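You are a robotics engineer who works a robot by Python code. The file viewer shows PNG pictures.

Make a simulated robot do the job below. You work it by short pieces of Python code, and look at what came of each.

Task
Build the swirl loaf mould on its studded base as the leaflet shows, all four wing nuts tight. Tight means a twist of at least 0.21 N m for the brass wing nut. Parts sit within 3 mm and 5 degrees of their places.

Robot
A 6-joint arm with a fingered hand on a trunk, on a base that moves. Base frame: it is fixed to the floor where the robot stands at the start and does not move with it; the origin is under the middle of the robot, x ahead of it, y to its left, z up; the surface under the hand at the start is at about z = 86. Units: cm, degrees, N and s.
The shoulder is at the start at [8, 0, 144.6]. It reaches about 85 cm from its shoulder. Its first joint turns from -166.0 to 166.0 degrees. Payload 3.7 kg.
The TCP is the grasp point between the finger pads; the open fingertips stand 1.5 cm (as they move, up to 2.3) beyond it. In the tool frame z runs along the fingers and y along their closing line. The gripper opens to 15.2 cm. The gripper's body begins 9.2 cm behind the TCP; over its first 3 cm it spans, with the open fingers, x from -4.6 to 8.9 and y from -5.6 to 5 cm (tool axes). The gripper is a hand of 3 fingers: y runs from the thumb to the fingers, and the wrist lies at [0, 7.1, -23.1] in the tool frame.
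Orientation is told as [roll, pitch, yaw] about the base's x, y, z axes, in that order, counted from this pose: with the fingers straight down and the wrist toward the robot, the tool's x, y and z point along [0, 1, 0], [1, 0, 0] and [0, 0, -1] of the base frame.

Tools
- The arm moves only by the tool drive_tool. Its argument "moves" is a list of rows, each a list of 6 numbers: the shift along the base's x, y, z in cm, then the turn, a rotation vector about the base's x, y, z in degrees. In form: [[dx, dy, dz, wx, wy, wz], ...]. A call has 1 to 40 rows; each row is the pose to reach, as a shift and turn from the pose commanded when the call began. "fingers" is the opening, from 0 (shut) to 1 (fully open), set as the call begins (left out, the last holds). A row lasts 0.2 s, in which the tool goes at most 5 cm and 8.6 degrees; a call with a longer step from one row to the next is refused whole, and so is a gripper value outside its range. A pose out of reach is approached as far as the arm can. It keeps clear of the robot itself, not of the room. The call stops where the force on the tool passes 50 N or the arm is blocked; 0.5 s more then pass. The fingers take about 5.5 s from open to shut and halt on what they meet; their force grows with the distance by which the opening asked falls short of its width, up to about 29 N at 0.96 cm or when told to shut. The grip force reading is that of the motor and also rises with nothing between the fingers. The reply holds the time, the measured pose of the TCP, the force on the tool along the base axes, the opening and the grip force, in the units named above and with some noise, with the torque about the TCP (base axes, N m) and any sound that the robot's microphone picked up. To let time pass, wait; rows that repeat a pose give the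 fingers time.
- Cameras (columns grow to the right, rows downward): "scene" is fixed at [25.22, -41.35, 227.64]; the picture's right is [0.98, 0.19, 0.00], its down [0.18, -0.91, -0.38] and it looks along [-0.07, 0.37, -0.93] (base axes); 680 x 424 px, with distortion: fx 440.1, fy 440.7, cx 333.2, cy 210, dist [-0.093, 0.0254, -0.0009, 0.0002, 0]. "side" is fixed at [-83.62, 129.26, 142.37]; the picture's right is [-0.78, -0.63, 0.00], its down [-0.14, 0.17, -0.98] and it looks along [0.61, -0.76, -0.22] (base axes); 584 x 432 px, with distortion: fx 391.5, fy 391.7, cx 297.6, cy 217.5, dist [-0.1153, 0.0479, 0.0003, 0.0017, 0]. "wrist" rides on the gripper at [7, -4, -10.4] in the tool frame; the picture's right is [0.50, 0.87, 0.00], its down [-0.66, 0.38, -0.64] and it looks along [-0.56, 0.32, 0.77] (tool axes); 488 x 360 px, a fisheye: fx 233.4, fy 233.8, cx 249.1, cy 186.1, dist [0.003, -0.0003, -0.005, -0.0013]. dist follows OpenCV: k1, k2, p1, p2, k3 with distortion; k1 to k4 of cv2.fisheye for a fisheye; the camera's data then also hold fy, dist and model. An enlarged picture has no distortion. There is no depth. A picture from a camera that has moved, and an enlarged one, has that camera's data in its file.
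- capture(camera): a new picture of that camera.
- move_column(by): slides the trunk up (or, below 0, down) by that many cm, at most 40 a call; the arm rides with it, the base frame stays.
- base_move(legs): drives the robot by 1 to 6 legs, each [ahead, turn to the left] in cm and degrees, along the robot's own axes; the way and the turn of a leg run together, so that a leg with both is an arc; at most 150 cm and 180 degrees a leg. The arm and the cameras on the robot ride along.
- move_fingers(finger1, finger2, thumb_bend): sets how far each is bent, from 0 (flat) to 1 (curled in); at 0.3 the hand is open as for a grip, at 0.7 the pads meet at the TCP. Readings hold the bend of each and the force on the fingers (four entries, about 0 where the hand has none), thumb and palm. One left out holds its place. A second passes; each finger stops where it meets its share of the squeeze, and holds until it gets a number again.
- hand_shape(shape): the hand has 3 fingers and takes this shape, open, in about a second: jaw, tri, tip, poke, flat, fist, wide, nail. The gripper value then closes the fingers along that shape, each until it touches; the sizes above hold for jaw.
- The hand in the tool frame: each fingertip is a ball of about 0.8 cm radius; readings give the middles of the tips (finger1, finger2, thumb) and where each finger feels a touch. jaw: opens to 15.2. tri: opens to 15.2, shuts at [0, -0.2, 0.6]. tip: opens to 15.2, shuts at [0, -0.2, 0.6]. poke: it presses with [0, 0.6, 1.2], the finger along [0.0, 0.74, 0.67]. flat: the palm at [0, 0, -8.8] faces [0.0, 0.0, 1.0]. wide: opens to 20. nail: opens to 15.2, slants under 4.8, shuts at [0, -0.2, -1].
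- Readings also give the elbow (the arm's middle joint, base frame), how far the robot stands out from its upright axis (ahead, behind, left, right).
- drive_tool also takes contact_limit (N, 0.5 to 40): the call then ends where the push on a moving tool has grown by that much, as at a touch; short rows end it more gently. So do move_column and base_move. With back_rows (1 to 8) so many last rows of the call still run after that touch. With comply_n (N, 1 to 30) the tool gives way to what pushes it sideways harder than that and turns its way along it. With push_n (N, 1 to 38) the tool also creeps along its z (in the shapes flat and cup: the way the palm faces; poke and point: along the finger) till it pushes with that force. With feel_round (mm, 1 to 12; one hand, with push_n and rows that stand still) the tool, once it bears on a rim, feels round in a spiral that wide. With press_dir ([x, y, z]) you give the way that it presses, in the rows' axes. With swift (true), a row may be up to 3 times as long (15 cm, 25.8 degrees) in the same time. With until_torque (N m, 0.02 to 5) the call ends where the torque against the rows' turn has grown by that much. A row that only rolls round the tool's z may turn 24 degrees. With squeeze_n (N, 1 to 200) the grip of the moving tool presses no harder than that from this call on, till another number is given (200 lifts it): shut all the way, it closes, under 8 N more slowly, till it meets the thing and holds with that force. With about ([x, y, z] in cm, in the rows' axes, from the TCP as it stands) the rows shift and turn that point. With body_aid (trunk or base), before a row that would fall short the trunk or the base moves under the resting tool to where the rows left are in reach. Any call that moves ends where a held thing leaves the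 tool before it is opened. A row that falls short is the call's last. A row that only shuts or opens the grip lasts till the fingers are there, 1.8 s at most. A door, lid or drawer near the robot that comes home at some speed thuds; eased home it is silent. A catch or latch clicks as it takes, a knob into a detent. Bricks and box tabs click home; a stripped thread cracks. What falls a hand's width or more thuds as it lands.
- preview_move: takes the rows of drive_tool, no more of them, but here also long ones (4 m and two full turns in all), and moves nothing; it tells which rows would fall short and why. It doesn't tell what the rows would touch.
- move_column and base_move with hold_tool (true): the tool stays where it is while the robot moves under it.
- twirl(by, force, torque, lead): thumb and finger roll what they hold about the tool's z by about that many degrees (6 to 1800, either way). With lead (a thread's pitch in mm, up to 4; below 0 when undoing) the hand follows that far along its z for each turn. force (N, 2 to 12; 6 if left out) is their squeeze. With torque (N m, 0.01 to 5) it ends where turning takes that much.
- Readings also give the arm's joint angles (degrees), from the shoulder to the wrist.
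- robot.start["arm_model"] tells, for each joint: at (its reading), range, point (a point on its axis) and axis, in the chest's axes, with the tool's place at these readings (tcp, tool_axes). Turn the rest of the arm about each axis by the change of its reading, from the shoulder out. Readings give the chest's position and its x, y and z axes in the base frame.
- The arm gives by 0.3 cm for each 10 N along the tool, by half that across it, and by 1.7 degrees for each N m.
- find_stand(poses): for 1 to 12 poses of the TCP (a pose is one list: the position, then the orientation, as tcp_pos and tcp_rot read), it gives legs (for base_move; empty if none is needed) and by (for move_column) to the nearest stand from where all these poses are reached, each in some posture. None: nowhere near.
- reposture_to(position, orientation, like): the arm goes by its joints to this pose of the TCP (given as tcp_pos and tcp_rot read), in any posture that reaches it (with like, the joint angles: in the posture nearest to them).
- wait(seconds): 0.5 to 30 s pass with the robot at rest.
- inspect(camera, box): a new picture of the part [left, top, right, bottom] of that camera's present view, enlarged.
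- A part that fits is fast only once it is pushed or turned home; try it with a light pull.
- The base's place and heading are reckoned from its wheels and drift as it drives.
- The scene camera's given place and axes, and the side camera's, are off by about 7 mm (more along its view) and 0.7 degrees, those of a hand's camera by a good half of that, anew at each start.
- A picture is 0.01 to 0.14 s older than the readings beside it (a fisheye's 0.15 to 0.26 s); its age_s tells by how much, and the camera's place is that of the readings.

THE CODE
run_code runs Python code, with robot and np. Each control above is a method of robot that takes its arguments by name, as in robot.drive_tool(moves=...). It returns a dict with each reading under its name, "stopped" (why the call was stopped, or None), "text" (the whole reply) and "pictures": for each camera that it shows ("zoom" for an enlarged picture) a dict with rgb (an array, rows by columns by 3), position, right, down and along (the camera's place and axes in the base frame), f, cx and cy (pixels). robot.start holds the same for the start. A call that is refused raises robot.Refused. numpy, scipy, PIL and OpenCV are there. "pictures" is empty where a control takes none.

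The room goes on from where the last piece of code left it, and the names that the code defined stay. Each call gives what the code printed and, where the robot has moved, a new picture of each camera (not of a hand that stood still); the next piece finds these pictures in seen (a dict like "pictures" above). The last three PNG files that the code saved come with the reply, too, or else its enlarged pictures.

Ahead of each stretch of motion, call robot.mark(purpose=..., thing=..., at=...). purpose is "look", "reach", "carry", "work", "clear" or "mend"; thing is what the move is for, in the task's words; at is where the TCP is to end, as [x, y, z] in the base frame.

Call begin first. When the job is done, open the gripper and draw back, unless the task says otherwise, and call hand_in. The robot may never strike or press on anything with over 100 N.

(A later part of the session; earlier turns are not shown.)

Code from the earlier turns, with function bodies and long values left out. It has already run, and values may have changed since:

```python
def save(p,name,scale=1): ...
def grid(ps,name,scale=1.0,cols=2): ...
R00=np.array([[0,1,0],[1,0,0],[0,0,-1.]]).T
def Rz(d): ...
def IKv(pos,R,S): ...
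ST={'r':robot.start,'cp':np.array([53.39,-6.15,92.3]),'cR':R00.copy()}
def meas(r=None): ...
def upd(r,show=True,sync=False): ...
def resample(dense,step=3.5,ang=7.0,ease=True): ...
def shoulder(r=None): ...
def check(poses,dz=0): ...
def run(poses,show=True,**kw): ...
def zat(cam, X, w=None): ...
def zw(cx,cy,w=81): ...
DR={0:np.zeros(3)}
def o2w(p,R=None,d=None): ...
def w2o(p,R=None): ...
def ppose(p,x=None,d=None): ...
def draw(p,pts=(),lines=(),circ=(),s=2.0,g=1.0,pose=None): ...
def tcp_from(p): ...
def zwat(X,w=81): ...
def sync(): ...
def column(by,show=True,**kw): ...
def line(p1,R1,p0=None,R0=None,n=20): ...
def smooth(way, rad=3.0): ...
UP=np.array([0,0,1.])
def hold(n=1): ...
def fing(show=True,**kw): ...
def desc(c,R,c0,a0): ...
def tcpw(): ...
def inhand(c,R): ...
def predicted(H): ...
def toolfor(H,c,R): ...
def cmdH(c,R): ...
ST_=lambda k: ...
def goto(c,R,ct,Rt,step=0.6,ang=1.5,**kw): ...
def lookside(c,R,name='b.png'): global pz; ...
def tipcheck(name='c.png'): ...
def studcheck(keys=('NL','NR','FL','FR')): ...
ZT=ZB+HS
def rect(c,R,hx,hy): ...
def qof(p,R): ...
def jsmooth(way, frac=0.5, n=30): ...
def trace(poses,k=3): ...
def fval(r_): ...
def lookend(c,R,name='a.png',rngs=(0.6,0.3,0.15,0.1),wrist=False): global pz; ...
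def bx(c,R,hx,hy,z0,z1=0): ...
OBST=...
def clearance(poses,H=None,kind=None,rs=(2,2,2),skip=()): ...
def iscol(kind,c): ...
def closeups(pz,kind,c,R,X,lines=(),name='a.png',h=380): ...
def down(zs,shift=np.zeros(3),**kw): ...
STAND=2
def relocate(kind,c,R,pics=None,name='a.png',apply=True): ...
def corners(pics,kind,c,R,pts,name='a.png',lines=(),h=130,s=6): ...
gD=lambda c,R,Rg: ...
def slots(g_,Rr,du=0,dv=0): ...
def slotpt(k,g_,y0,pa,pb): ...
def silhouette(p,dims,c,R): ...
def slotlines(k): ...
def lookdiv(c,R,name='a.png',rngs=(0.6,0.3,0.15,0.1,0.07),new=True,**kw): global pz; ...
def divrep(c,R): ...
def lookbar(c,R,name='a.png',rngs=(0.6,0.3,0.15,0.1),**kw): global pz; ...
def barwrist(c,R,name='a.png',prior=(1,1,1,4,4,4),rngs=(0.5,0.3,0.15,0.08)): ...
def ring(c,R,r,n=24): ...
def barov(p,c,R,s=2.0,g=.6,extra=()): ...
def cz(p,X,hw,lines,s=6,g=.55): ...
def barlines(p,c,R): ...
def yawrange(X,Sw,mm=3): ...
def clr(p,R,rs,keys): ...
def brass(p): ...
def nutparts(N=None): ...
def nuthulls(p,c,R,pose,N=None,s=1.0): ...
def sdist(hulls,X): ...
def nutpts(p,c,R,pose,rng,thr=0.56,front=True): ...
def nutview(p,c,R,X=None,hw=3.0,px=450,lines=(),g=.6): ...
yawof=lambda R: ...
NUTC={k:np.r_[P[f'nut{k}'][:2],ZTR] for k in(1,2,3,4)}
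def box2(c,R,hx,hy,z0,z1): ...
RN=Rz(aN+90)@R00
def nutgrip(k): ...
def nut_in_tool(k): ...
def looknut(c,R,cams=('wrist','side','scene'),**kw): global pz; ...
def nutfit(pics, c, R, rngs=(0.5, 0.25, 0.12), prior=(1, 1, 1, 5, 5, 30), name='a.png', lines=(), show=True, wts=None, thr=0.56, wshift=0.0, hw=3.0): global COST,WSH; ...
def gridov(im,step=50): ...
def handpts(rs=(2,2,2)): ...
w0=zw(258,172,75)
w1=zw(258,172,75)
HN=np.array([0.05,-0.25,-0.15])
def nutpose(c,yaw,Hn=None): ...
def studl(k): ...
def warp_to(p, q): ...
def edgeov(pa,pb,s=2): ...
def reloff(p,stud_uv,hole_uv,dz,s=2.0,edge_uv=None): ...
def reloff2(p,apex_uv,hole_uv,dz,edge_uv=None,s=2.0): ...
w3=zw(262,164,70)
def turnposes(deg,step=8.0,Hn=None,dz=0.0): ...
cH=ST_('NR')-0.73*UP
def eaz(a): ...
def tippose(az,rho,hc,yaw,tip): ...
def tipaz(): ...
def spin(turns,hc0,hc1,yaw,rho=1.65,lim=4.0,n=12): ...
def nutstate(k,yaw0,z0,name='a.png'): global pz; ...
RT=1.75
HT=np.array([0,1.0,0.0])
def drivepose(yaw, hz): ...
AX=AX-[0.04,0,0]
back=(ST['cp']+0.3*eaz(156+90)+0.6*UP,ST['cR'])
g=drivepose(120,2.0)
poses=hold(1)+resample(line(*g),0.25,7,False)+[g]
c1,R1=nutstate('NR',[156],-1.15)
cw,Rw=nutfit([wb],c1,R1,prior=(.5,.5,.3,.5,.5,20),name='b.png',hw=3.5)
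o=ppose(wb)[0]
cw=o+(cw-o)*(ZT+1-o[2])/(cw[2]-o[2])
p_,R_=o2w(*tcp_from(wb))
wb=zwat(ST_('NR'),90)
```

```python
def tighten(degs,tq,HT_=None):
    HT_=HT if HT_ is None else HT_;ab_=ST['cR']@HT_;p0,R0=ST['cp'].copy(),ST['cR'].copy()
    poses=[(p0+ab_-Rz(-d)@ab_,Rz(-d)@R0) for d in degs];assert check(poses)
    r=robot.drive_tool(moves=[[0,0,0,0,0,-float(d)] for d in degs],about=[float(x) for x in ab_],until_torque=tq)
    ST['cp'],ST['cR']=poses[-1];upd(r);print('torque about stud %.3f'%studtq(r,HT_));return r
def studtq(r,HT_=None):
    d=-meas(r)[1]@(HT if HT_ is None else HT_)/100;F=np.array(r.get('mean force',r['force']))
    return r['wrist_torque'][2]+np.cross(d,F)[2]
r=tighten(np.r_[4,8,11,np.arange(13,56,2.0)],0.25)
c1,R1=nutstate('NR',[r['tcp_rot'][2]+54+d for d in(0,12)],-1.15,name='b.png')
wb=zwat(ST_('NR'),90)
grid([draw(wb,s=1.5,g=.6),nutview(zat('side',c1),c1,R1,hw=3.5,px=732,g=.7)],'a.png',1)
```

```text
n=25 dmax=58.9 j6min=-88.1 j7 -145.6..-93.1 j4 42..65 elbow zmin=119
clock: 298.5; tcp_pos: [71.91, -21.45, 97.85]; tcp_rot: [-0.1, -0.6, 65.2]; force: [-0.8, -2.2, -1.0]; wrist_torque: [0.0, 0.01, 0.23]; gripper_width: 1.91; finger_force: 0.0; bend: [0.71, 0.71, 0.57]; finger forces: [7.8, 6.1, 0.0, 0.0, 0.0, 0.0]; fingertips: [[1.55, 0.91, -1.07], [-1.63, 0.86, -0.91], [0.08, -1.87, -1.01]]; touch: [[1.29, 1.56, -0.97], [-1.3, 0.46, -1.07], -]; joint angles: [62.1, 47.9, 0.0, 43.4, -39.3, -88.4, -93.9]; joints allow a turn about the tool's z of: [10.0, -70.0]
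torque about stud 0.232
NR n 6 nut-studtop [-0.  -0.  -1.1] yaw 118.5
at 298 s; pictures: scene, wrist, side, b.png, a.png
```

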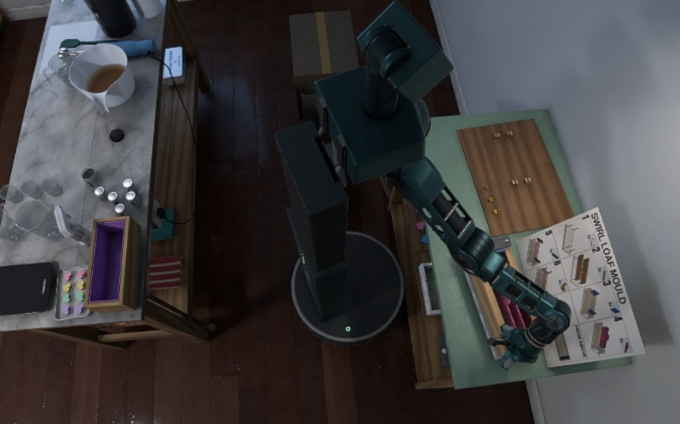

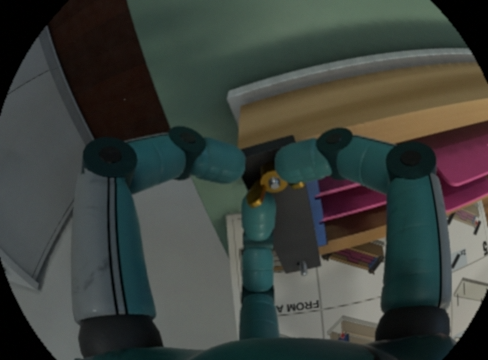

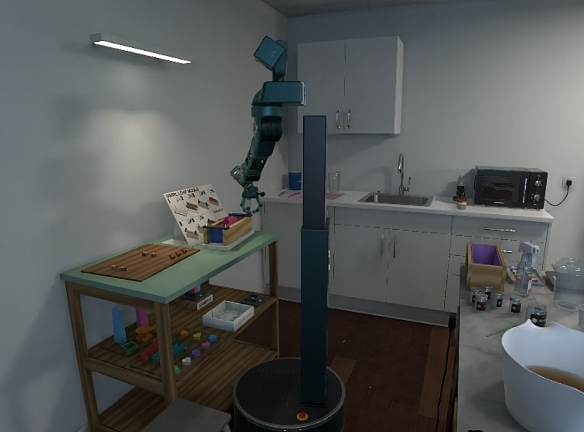

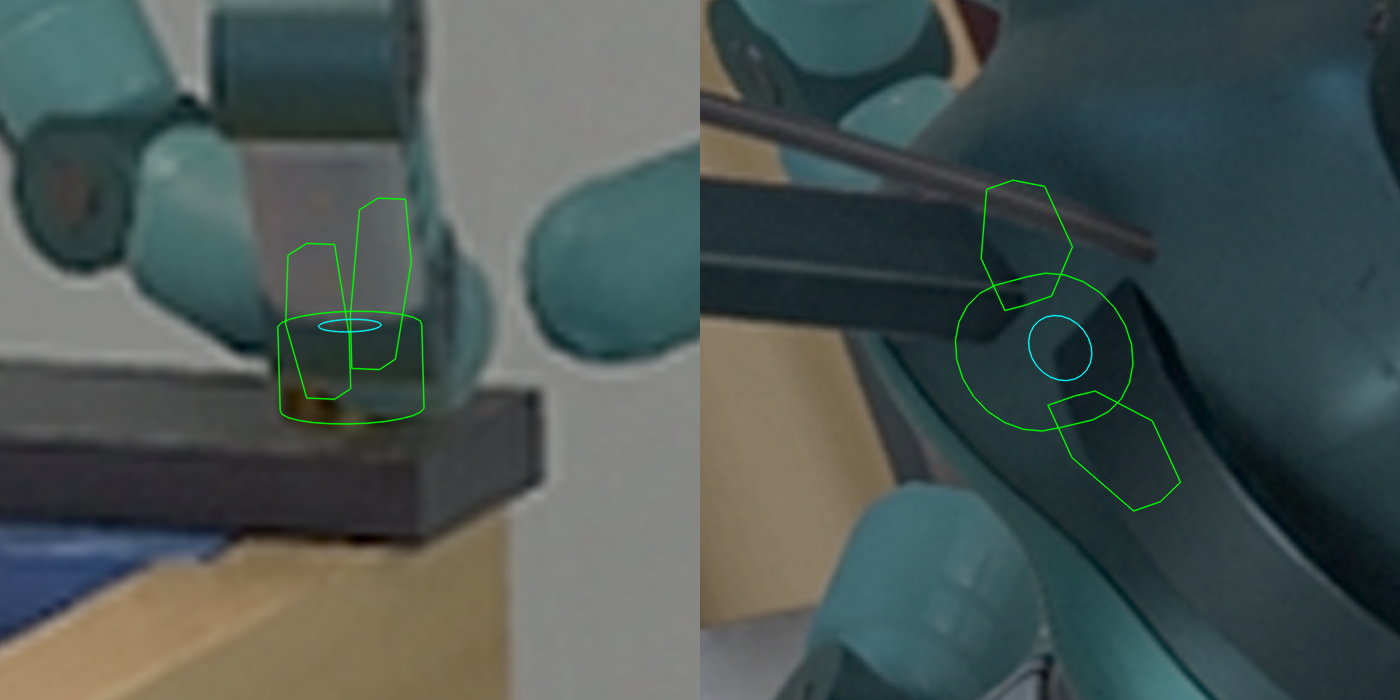

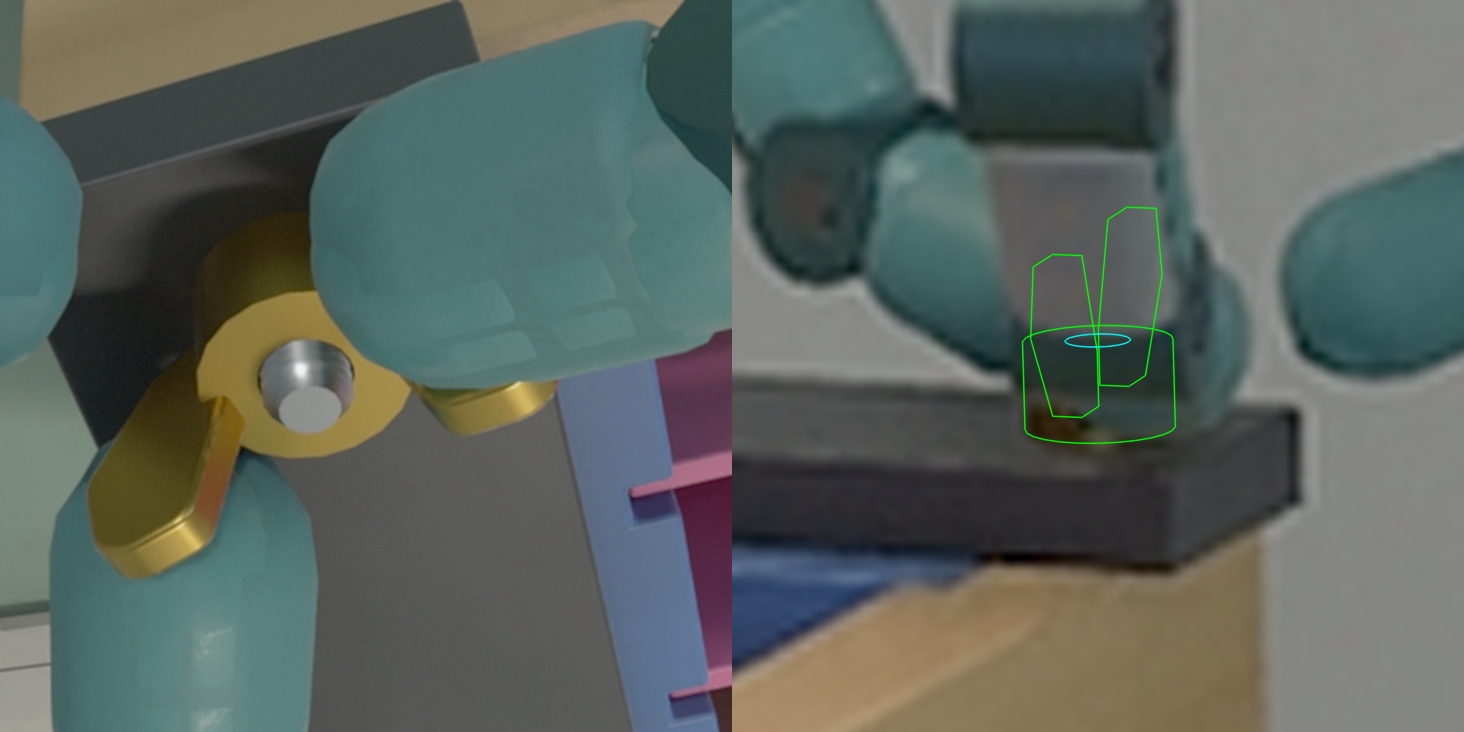

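```python
def nutyaw(k,y0):
    wb=zwat(ST_(k),90);cw,Rw=nutfit([wb],ST_(k)-1.12*UP,Rz(y0),prior=(.5,.5,.3,.5,.5,20),name='b.png',hw=3,show=False);return yawof(Rw)
print(nutyaw('NR',123))
r=tighten(np.arange(2,18.1,2.0),0.11)
print(nutyaw('NR',107))
```

```text
126.18569864000531
n=9 dmax=60.7 j6min=-90.8 j7 -90.8..-70.5 j4 16..40 elbow zmin=125
Traceback (most recent call last):
  File "code144", line 4, in <module>
    r=tighten(np.arange(2,18.1,2.0),0.11)
  File "code143", line 3, in tighten
    poses=[(p0+ab_-Rz(-d)@ab_,Rz(-d)@R0) for d in degs];assert check(poses)
                                                               ~~~~~^^^^^^^
AssertionError
at 298 s; pictures: b.png
```

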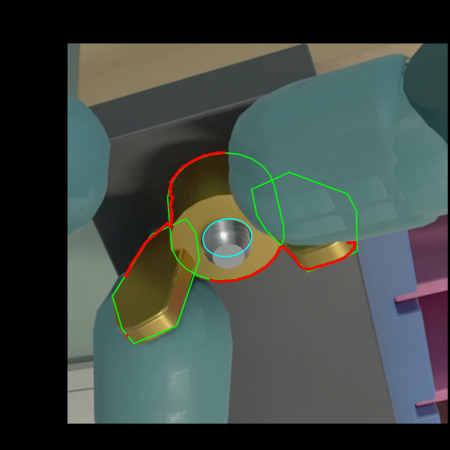

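```python
r=tighten([2.5,5,7.5,10,12.5,15,15,15],0.12)
print(nutyaw('NR',111))
```

```text
n=8 dmax=60.4 j6min=-90.8 j7 -90.3..-75.9 j4 25..39 elbow zmin=125
clock: 300.8; tcp_pos: [71.75, -21.35, 97.72]; tcp_rot: [0.2, -0.6, 50.1]; force: [-0.3, -0.9, 1.3]; mean force: [-0.9, -1.24, 0.72]; wrist_torque: [0.04, -0.01, 0.29]; gripper_width: 1.94; finger_force: 0.1; bend: [0.71, 0.71, 0.57]; finger forces: [10.0, 8.8, 0.0, 0.1, 0.0, 0.0]; fingertips: [[1.55, 0.91, -1.07], [-1.61, 0.86, -0.94], [0.08, -1.87, -1.01]]; touch: [[1.5, 1.48, -0.92], [-1.32, 0.4, -1.04], -]; joint angles: [62.3, 55.2, 0.0, 27.8, -38.5, -91.6, -77.4]; joints allow a turn about the tool's z of: [0.0, -80.0]
torque about stud 0.291
111.46406645941242
at 301 s; pictures: scene, wrist, side, b.png
```

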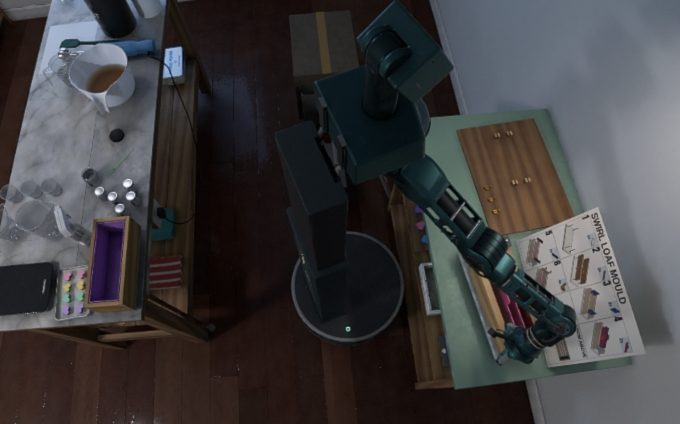

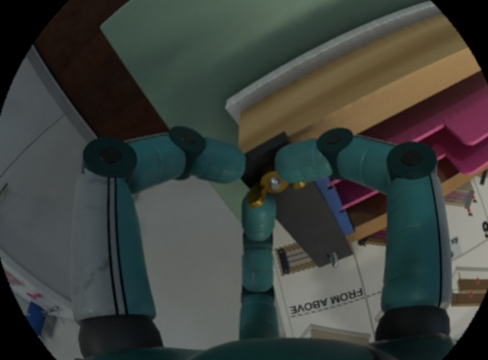

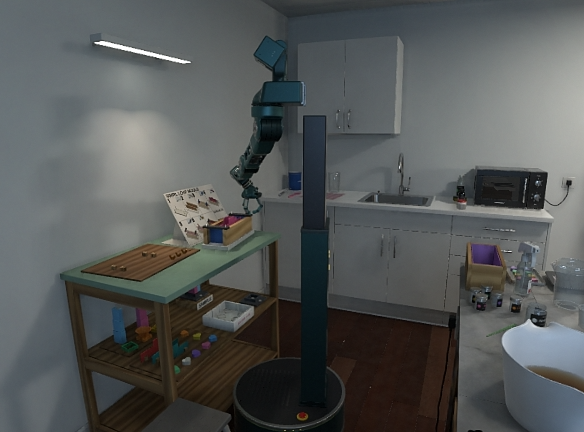

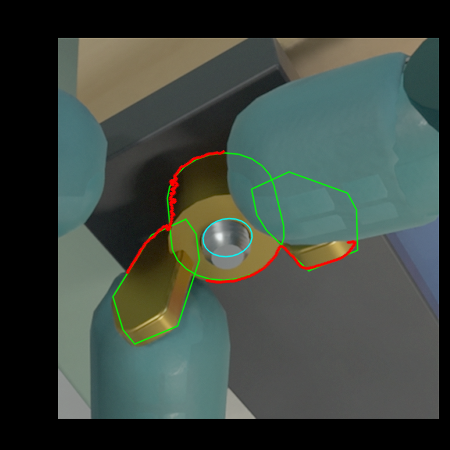

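```python
FINAL={'NR':(0.29,111.5)}
def drange(k,z,Ht,hz=-0.65):
    Sw=np.r_[o2w(shoulder()[0])[:2],z];ys=np.arange(20,220,1.0)
    ok=[(lambda m:m[0]>1 and m[1]<0)(IKv(ST_(k)+hz*UP-Rz(y)@R00@Ht,Rz(y)@R00,Sw)) for y in ys];y=ys[ok]
    return (int(y.min()),int(y.max())) if len(y) else None
for k,zs in(('FR',(136,133,130,127)),('FL',(148,144)),('NL',(148,144)),('NR',(144,))):
    for z in zs: print(k,z,[drange(k,z,Rz(a)@HT) for a in(0,120,240)],drange(k,z,HN,1.4))
OBST['nNR']=box2(ST_('NR'),Rz(111.5),1.6,0.7,ZT+1,ZT+2.9)
def pickpose(k,h): return w2o(NUTC[k]+RN@[0,0.22,0]+(h-0.13)*UP,RN)
p0,R0=ST['cp'].copy(),ST['cR'].copy();ab_=R0@HT
back=lambda d,z:(p0+ab_-Rz(d)@ab_+z*UP,Rz(d)@R0)
hov=pickpose(3,2.6)
mid=(np.r_[hov[0][:2]+[0,-2],102.0],hov[1])
poses=[back(5,0),back(10,0.3),back(13,1.3)]
ST['cp'],ST['cR']=poses[-1]
poses+=resample(smooth([back(18,4.3),mid,hov],rad=[1.5,6]),3.2,7)[0:]
ST['cp'],ST['cR']=p0,R0
print(check(poses));clearance(poses,rs=(2.6,)*3,skip=('NR',));print(np.array([p for p,R in poses]))
```

```text
FR 136 [(87, 145), (77, 144), (90, 146)] (81, 145)
FR 133 [(80, 145), (72, 144), (85, 146)] (76, 145)
FR 130 [(75, 144), (68, 143), (81, 145)] (73, 144)
FR 127 [(71, 144), (65, 143), (78, 145)] (70, 144)
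FL 148 [(78, 173), (82, 172), (78, 175)] (85, 173)
FL 144 [(90, 172), (93, 171), (90, 174)] (96, 172)
NL 148 [(84, 166), (87, 165), (85, 168)] (91, 166)
NL 144 [(94, 165), (98, 164), (97, 167)] (102, 165)
NR 144 [(46, 137), (43, 136), (56, 138)] (44, 137)
n=24 dmax=60.0 j6min=-115.6 j7 -112.1..-82.0 j4 32..97 elbow zmin=115
False
clearance {'sN': (1.43, 0), 'endR': (1.83, 0), 'bar2': (0.41, 0), 'pN': (4.29, 0), 'nNR': (-0.67, 0), 'pNt': (2.98, 9), 'pFt': (2.99, 11), 'FL': (3.44, 15), 'bar1': (4.54, 15), 'nut2': (2.55, 23), 'nut3': (1.29, 23), 'hub3': (2.2, 23), 'table': (2.39, 23), 'hub2': (2.97, 23)}
[[ 71.9  -21.69  97.92]
 [ 71.97 -21.74  98.22]
 [ 72.02 -21.77  99.22]
 [ 72.05 -21.78 100.48]
 [ 72.01 -20.62 102.19]
 [ 71.76 -17.49 102.2 ]
 [ 71.52 -14.36 102.18]
 [ 71.27 -11.23 102.17]
 [ 71.03  -8.1  102.15]
 [ 70.78  -4.97 102.14]
 [ 70.54  -1.84 102.12]
 [ 70.29   1.29 102.11]
 [ 70.05   4.42 102.09]
 [ 69.8    7.55 102.08]
 [ 69.56  10.68 102.07]
 [ 69.31  13.81 102.05]
 [ 69.07  16.94 102.04]
 [ 68.82  20.06 101.87]
 [ 68.62  22.91 100.65]
 [ 68.51  24.72  98.14]
 [ 68.49  25.43  95.09]
 [ 68.49  25.91  91.99]
 [ 68.49  26.2   90.13]
 [ 68.49  26.35  89.2 ]]
at 301 s; pictures: none, as the robot has not moved
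```

```python
mid=(np.r_[hov[0][:2]+[1.8,-2],101.3],hov[1])
poses=[back(5,0),back(10,0.3),back(13,1.3)]
ST['cp'],ST['cR']=poses[-1]
poses+=resample(smooth([back(18,4.3),mid,hov],rad=[1.5,6]),3.2,7)
ST['cp'],ST['cR']=p0,R0
assert check(poses);clearance(poses[3:],rs=(2.6,)*3,skip=('NR',))
robot.mark(purpose='reach',thing='second wing nut',at=[float(x) for x in pickpose(3,0)[0]])
r=run(poses,fingers=fval(2.6),squeeze_n=8)
q=nut_in_tool(3)
studcheck(('FR','NL','FL'));c1,R1=nutstate('NR',[111],-1.15,name='b.png')
```

```text
n=24 dmax=60.0 j6min=-113.1 j7 -110.9..-82.0 j4 32..93 elbow zmin=115
clearance {'sN': (3.98, 0), 'endR': (4.29, 0), 'bar2': (2.95, 0), 'nNR': (1.13, 0), 'pNt': (2.73, 6), 'pFt': (2.61, 8), 'FL': (2.98, 11), 'bar1': (4.01, 12), 'nut2': (2.55, 20), 'nut3': (1.29, 20), 'hub3': (2.2, 20), 'table': (2.39, 20), 'hub2': (2.97, 20)}
clock: 306.0; tcp_pos: [68.23, 26.77, 89.04]; tcp_rot: [0.4, -0.2, 111.0]; force: [0.7, -0.1, -0.3]; wrist_torque: [0.02, -0.04, 0.01]; gripper_width: 3.7; finger_force: 0.0; bend: [0.66, 0.66, 0.52]; finger forces: [0.0, 0.1, 0.0, 0.1, 0.0, 0.1]; fingertips: [[2.32, 1.28, -0.93], [-2.33, 1.28, -1.04], [-0.01, -2.67, -0.99]]; joint angles: [2.8, 26.1, 0.0, 65.2, -39.4, -97.3, -83.8]; joints allow a turn about the tool's z of: [260.0, -80.0]
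err to goal [-0.26  0.42 -0.16] [ 0.04  0.45 -0.15]
['wrist:205 med0.007'] [0. 0. 0.]
nut in tool [-0.05 -0.71  2.36] 21.283482175339422
FR [-0.08  0.04 -0.  ]; NL [-0.03  0.06 -0.01]; FL [0.02 0.03 0.01]; 
NR n 171 nut-studtop [ 0.03  0.01 -1.12] yaw 114.8
at 306 s; pictures: scene, wrist, side, a.png, b.png
```

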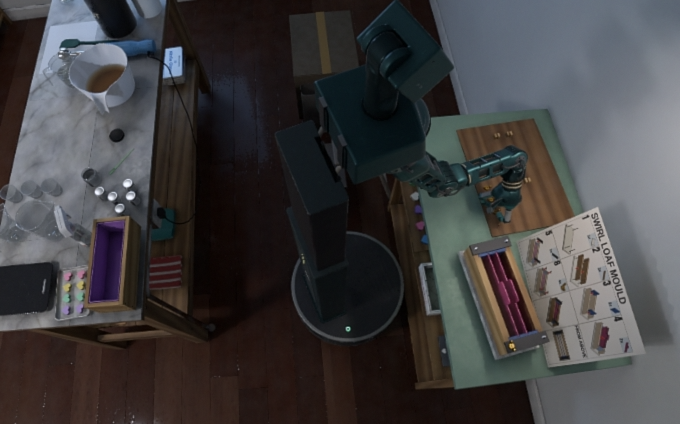

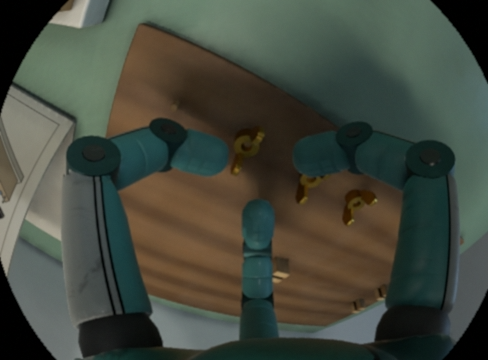

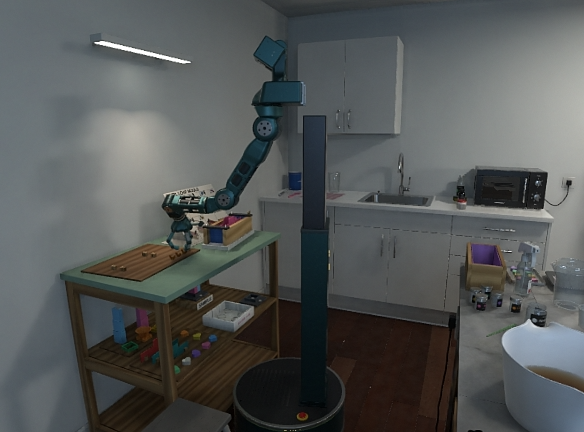

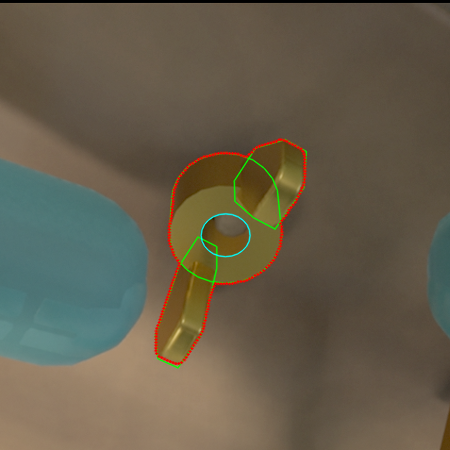

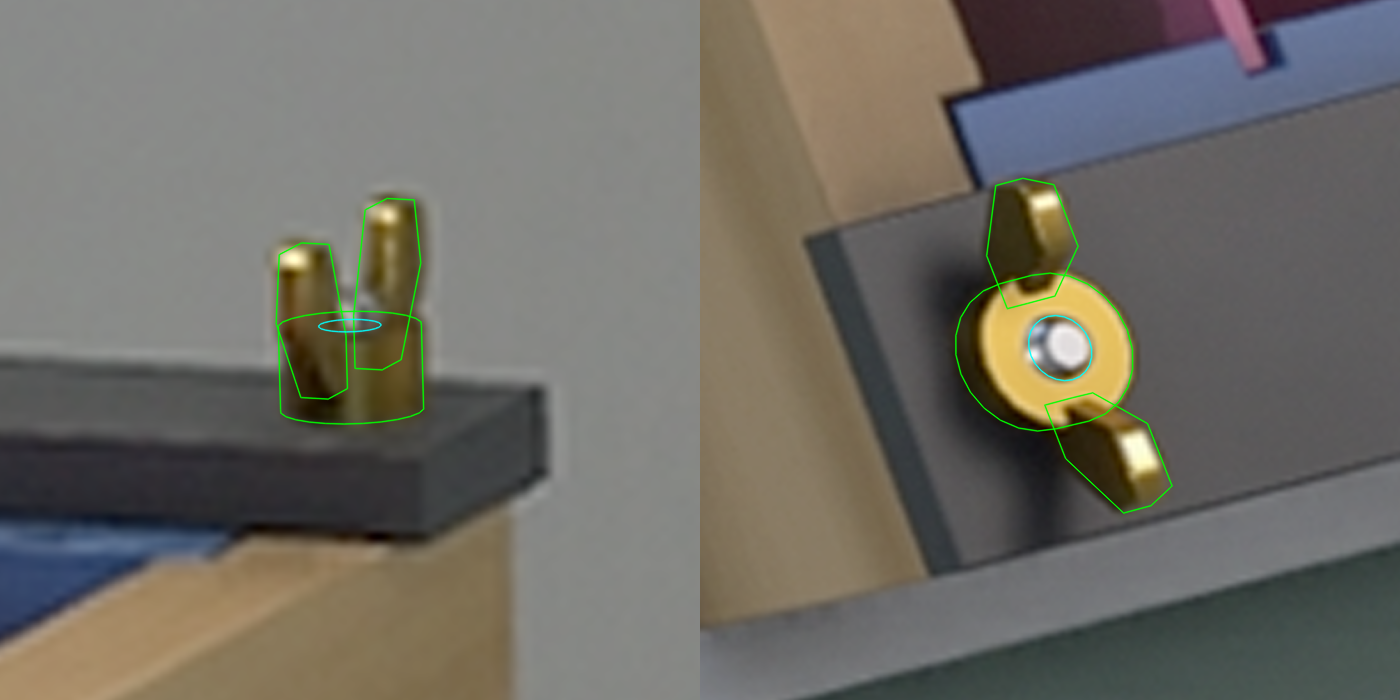

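```python
sync()
def picknut(k,q):
    global w0
    sh=ST['cR']@[q[0]+0.01,q[1]+0.14,0];h=q[2]+0.15
    r=down([0.2*h,0.45*h,0.7*h,h-0.35,h-0.15,h,h+0.12,h+0.24,h+0.36],shift=sh,contact_limit=2.0)
    q=nut_in_tool(k)
    if not r['stopped'] or abs(q[0]-0.09)>0.2 or abs(q[1]+0.24)>0.2 or q[2]>0.15: print('not closing');return False
    r=run(hold(3),fingers=0.0,squeeze_n=6)
    w0=zw(258,172,75);save(edgeov(w1,w0,1.8),'b.png');return True
picknut(3,q)
```

```text
n=9 dmax=56.3 j6min=-96.1 j7 -83.9..-80.2 j4 58..65 elbow zmin=115
clock: 308.2; tcp_pos: [68.6, 26.24, 86.7]; tcp_rot: [0.3, -0.2, 111.0]; force: [0.8, 0.1, 0.7]; wrist_torque: [-0.05, -0.06, -0.01]; gripper_width: 3.58; finger_force: 0.0; bend: [0.66, 0.66, 0.52]; finger forces: [0.1, 0.0, 0.0, 0.0, 0.9, 0.0]; fingertips: [[2.32, 1.28, -0.93], [-2.33, 1.28, -1.04], [-0.01, -2.67, -0.99]]; touch: [-, -, [-0.01, -4.74, -0.65]]; joint angles: [3.6, 27.1, 0.0, 58.4, -39.2, -92.3, -80.7]; joints allow a turn about the tool's z of: [60.0, -80.0]; stopped in row 7: the force on the tool changed by as much as was asked; the commanded pose now lies on the row's line, as far along as the tool got
err to goal [0.11 0.   0.48] [-0.05 -0.12  0.01]
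['wrist:226 med0.011'] [0. 0. 0.]
nut in tool [-0.07 -0.05  0.1 ] 21.574348669128465
clock: 310.2; tcp_pos: [68.56, 26.24, 86.69]; tcp_rot: [0.3, -0.3, 111.0]; force: [0.2, 1.4, 0.4]; mean force: [-0.16, 0.29, 0.82]; wrist_torque: [-0.03, 0.02, -0.03]; gripper_width: 1.03; finger_force: 3.9; bend: [0.73, 0.74, 0.59]; finger forces: [3.9, 4.2, 0.0, 0.0, 4.6, 0.1]; fingertips: [[1.11, 0.66, -0.95], [-0.92, 0.51, -1.04], [-0.01, -1.48, -1.04]]; touch: [[0.94, 0.15, -1.03], [-0.48, 0.22, -0.98], [0.17, -0.89, -0.97]]; joint angles: [3.7, 27.0, 0.0, 58.7, -39.1, -92.3, -80.8]; joints allow a turn about the tool's z of: [60.0, -80.0]
err to goal [-0.04  0.   -0.01] [0.09 0.04 0.  ]
at 310 s; pictures: scene, wrist, side, a.png, b.png
```

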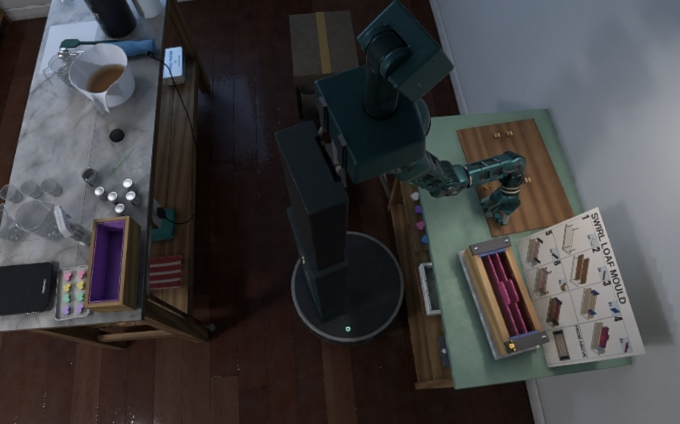

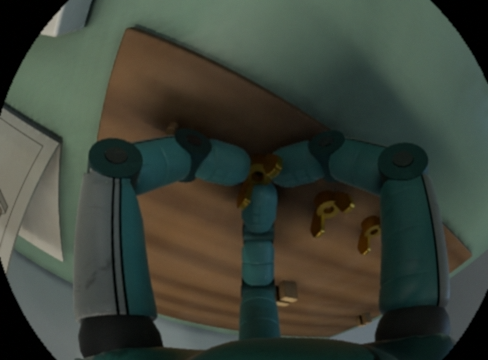

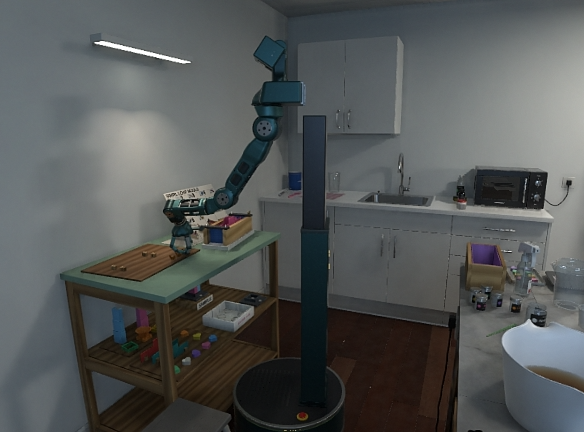

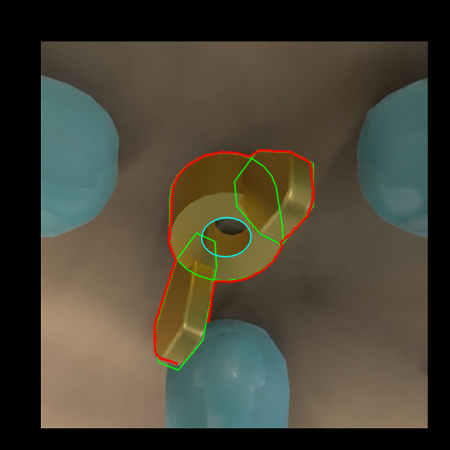

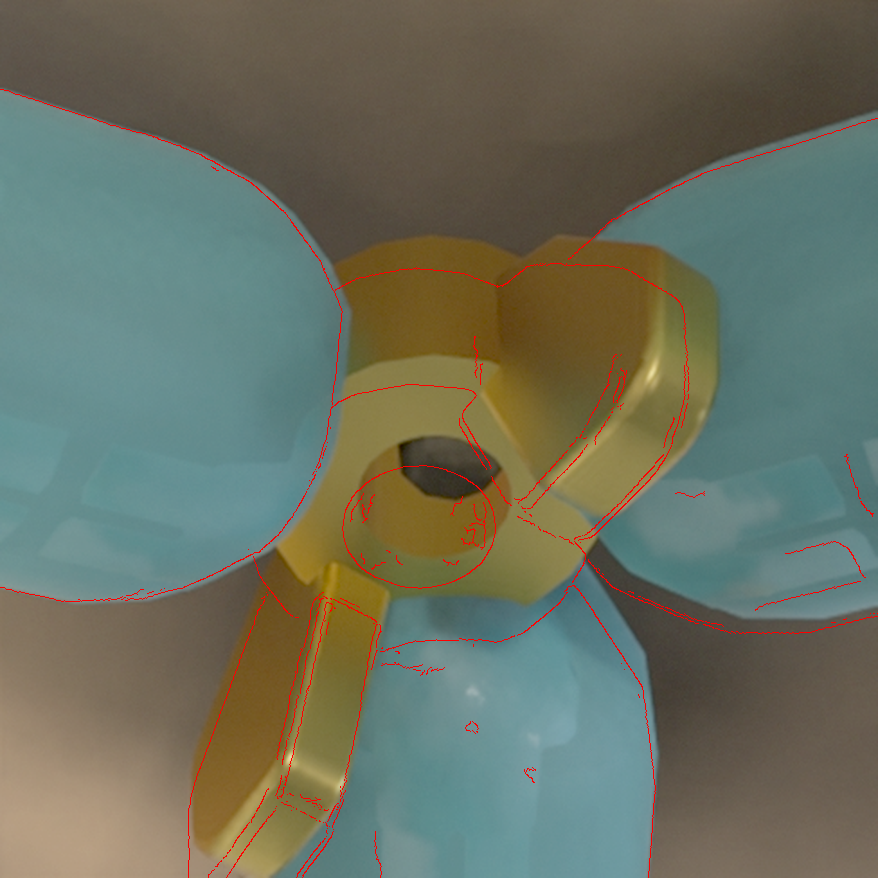

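```python
robot.mark(purpose='carry',thing='second wing nut',at=[float(x) for x in w2o(ST_('FR')-0.9*UP)])
r=down([-0.3,-0.7,-1.2,-1.6])
w2=zw(258,172,75);save(edgeov(w0,w2,1.8),'b.png')
```

```text
n=4 dmax=55.9 j6min=-95.4 j7 -83.4..-81.4 j4 60..64 elbow zmin=115
clock: 311.5; tcp_pos: [68.62, 26.16, 88.34]; tcp_rot: [0.4, -0.3, 111.0]; force: [0.2, 0.1, -0.5]; wrist_torque: [-0.04, 0.01, -0.05]; gripper_width: 1.03; finger_force: 4.4; bend: [0.73, 0.74, 0.59]; finger forces: [3.5, 3.9, 0.0, 0.0, 4.6, 0.0]; fingertips: [[1.11, 0.66, -0.95], [-0.92, 0.51, -1.04], [-0.01, -1.48, -1.04]]; touch: [[0.8, 0.21, -0.99], [-0.35, 0.12, -0.97], [0.13, -0.99, -0.97]]; joint angles: [3.7, 26.3, 0.0, 63.2, -39.3, -95.4, -83.3]; joints allow a turn about the tool's z of: [260.0, -80.0]
err to goal [ 0.02 -0.08  0.04] [0.06 0.13 0.  ]
at 311 s; pictures: scene, wrist, side, b.png
```

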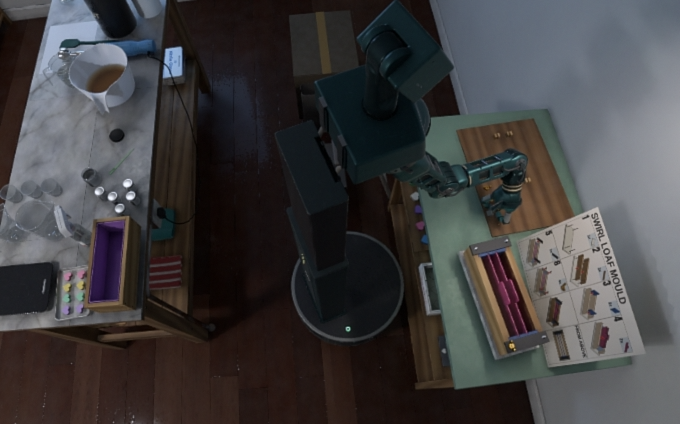

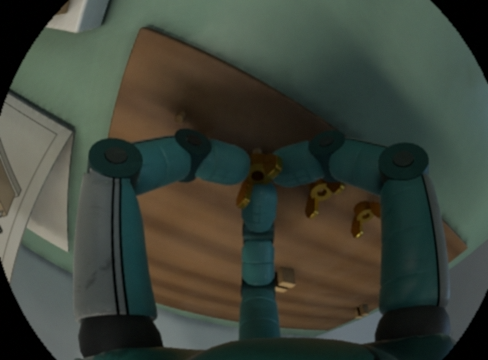

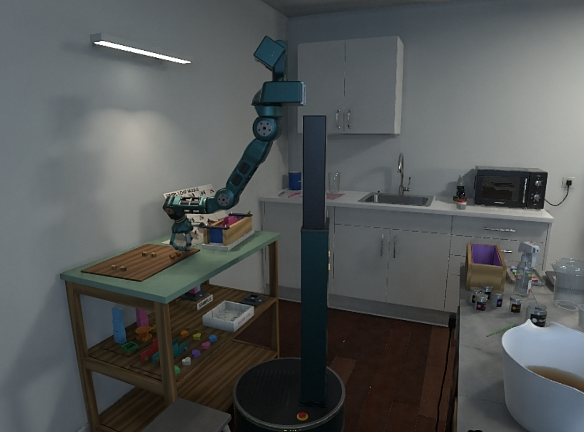

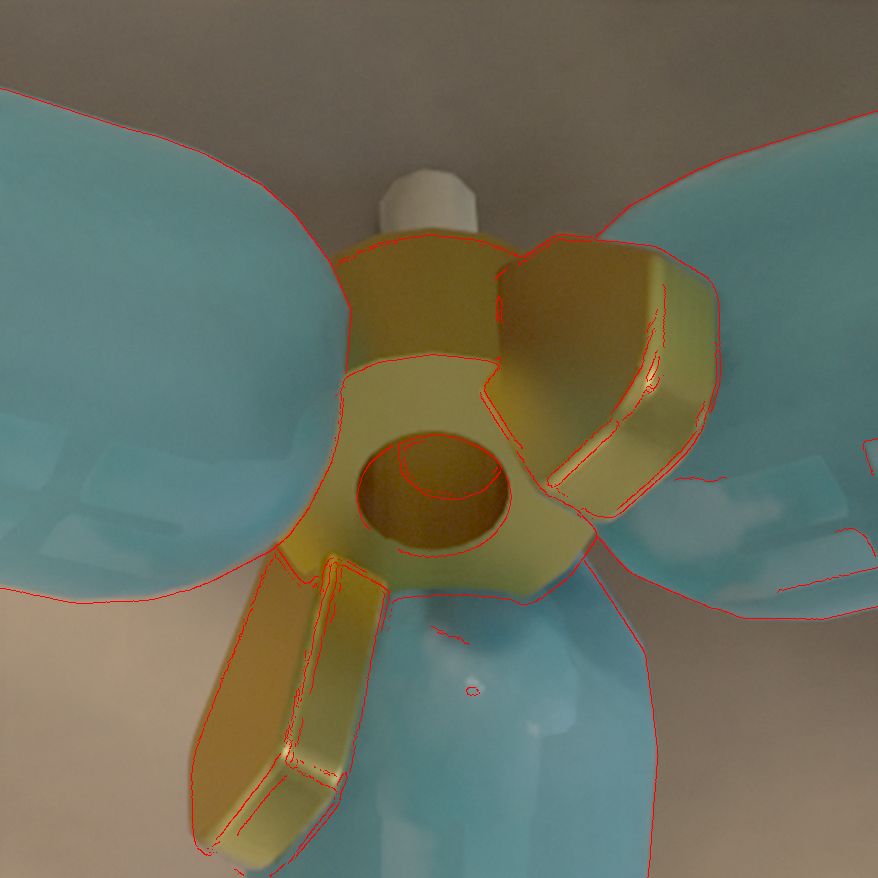

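```python
for k in('nut3','hub3'): OBST.pop(k)
KS='FL';HN=np.array([0.15,-0.2,-0.08]);YAW0=145
robot.mark(purpose='carry',thing='second wing nut',at=[float(x) for x in w2o(ST_(KS)-0.9*UP)])
r=column(3.5,show=False)
g=nutpose(ST_(KS)+1.5*UP,YAW0)
m1=(np.r_[ST['cp'][:2]*.6+g[0][:2]*.4,102.0],Rz(22)@ST['cR'])
poses=resample(smooth([m1,g],rad=4),2.6,6)
assert check(poses);clearance(poses,rs=(1.3,1.3,1.6))
r=run(poses)
def hoverlook(h):
    global w3,w2,cH
    cH=ST_(KS)+h*UP;w3=zw(256,160,66);w2=zw(258,172,75)
    grid([gridov(draw(w3,s=2,g=.6)),nutview(zat('side',cH),cH,Rz(YAW0-90),hw=3.6,px=900,lines=studl(KS),g=.7)],'a.png',1)
    save(edgeov(w0,w2,1.5),'b.png')
hoverlook(1.5)
```

```text
n=10 dmax=54.3 j6min=-97.7 j7 -141.1..-86.7 j4 67..103 elbow zmin=115
clearance {'bar1': (2.48, 9), 'sF': (3.47, 9), 'FL': (1.63, 9), 'endL': (3.72, 9), 'pF': (4.63, 9)}
clock: 315.1; tcp_pos: [69.14, 11.98, 99.91]; tcp_rot: [-0.2, -0.2, 144.6]; force: [-0.3, 0.7, -0.6]; wrist_torque: [-0.03, 0.01, -0.01]; gripper_width: 1.07; finger_force: 6.3; bend: [0.73, 0.74, 0.59]; finger forces: [4.7, 4.3, 0.0, 0.1, 5.5, 0.1]; fingertips: [[1.11, 0.66, -0.95], [-0.9, 0.55, -1.09], [-0.01, -1.48, -1.04]]; touch: [[0.8, 0.17, -1.03], [-0.42, 0.2, -0.97], [0.24, -1.04, -1.03]]; joint angles: [25.4, 12.7, 0.0, 102.6, -25.9, -84.6, -141.5]; joints allow a turn about the tool's z of: [60.0, -30.0]
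err to goal [ 0.04  0.07 -0.08] [ 0.28  0.05 -0.05]
at 315 s; pictures: scene, wrist, side, a.png, b.png
```

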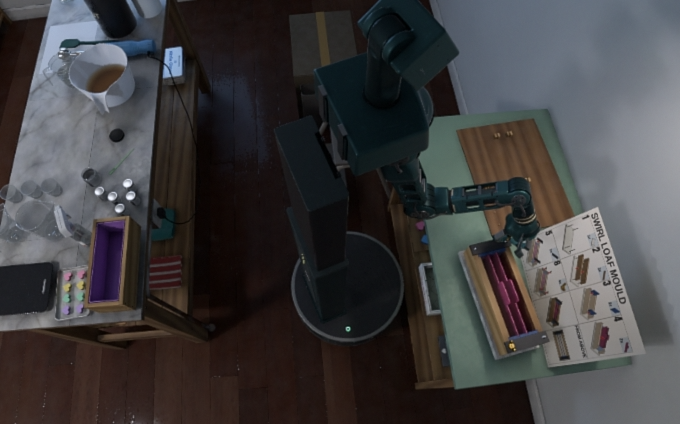

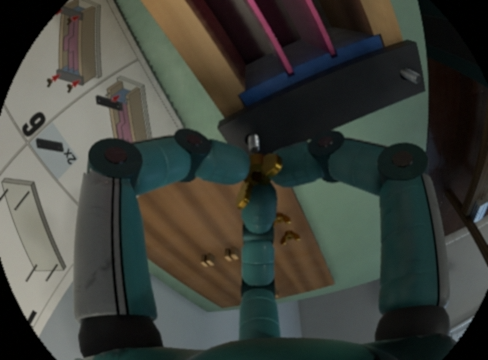

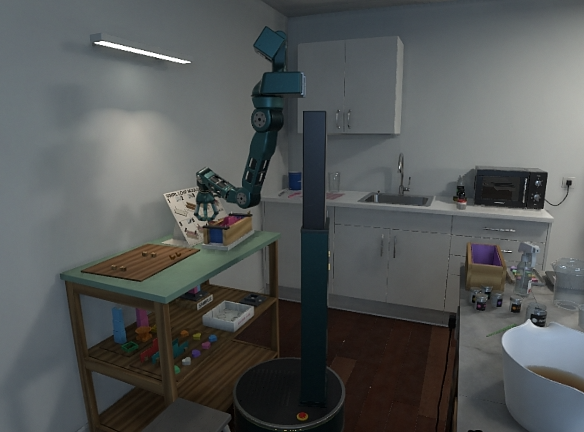

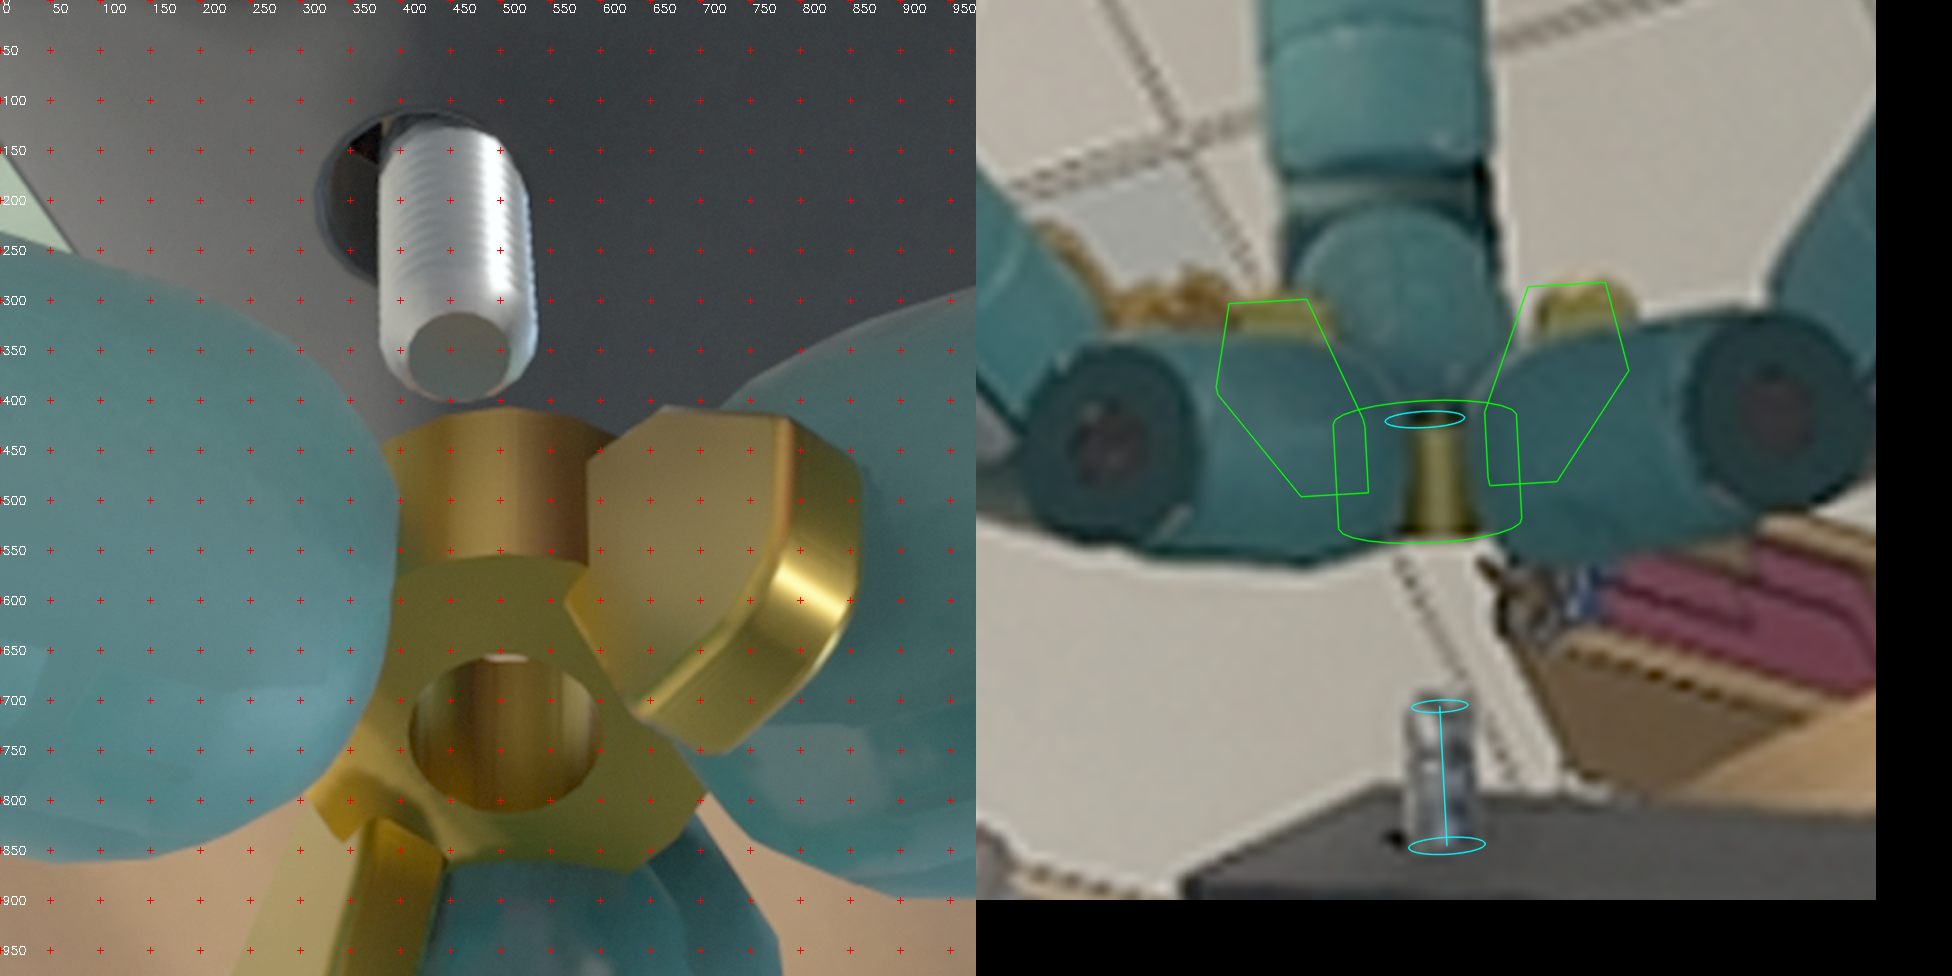

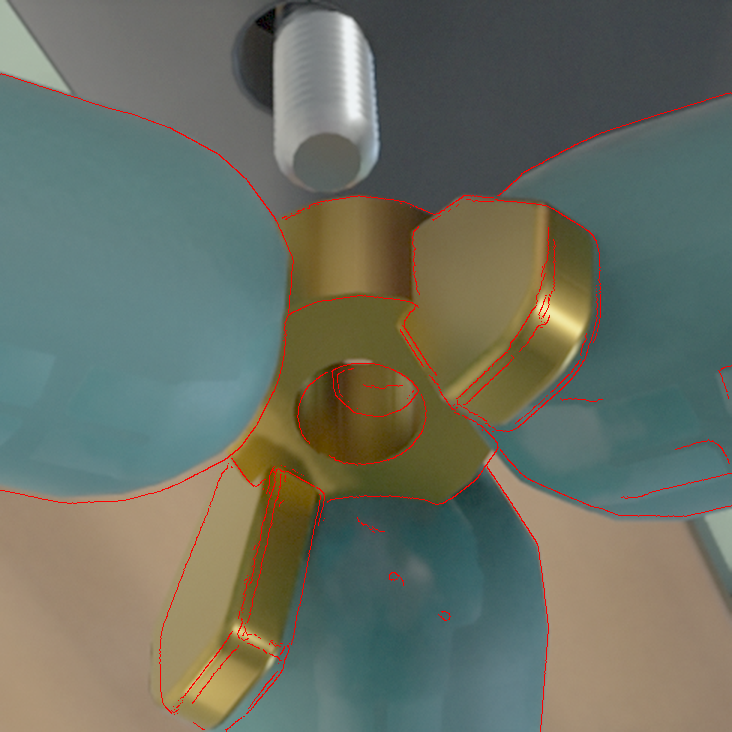

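```python
for dz in(1.5,1.56): a,b=reloff(w3,(459,355),(503,733),dz,edge_uv=(503,408))
```

```text
stud-model [ 0.06 -0.01  0.05] nut-stud [-0.08  0.04  2.34] side right 0.01828293257400692 along wrist view 0.03425892515867102 [0.01 1.  ]
bottom centre along view 0.00903632601112958
stud-model [ 0.06 -0.01  0.05] nut-stud [-0.08 -0.01  2.4 ] side right 0.055709164480809495 along wrist view -0.012720849647770881 [0.01 1.  ]
bottom centre along view -0.029292052729655516
at 315 s; pictures: none, as the robot has not moved
```

```python
r=down([0.45,0.9,1.25],shift=np.array([0.085,0.03,0]))
hoverlook(0.32)
```

```text
n=3 dmax=44.4 j6min=-83.7 j7 -140.6..-139.9 j4 100..102 elbow zmin=115
clock: 316.1; tcp_pos: [69.19, 11.9, 98.68]; tcp_rot: [-0.2, -0.2, 144.5]; force: [0.9, -0.9, -0.5]; wrist_torque: [-0.01, 0.01, 0.01]; gripper_width: 1.01; finger_force: 5.8; bend: [0.73, 0.74, 0.58]; finger forces: [4.7, 4.6, 0.0, 0.0, 5.2, 0.0]; fingertips: [[1.11, 0.66, -0.95], [-0.98, 0.49, -1.03], [-0.01, -1.48, -1.04]]; touch: [[0.77, 0.19, -0.95], [-0.38, 0.21, -0.98], [0.19, -1.02, -1.04]]; joint angles: [25.2, 12.3, 0.0, 100.5, -26.2, -82.4, -140.2]; joints allow a turn about the tool's z of: [60.0, -30.0]
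err to goal [ 0.01 -0.04 -0.06] [ 0.28  0.05 -0.15]
at 316 s; pictures: scene, wrist, side, a.png, b.png
```

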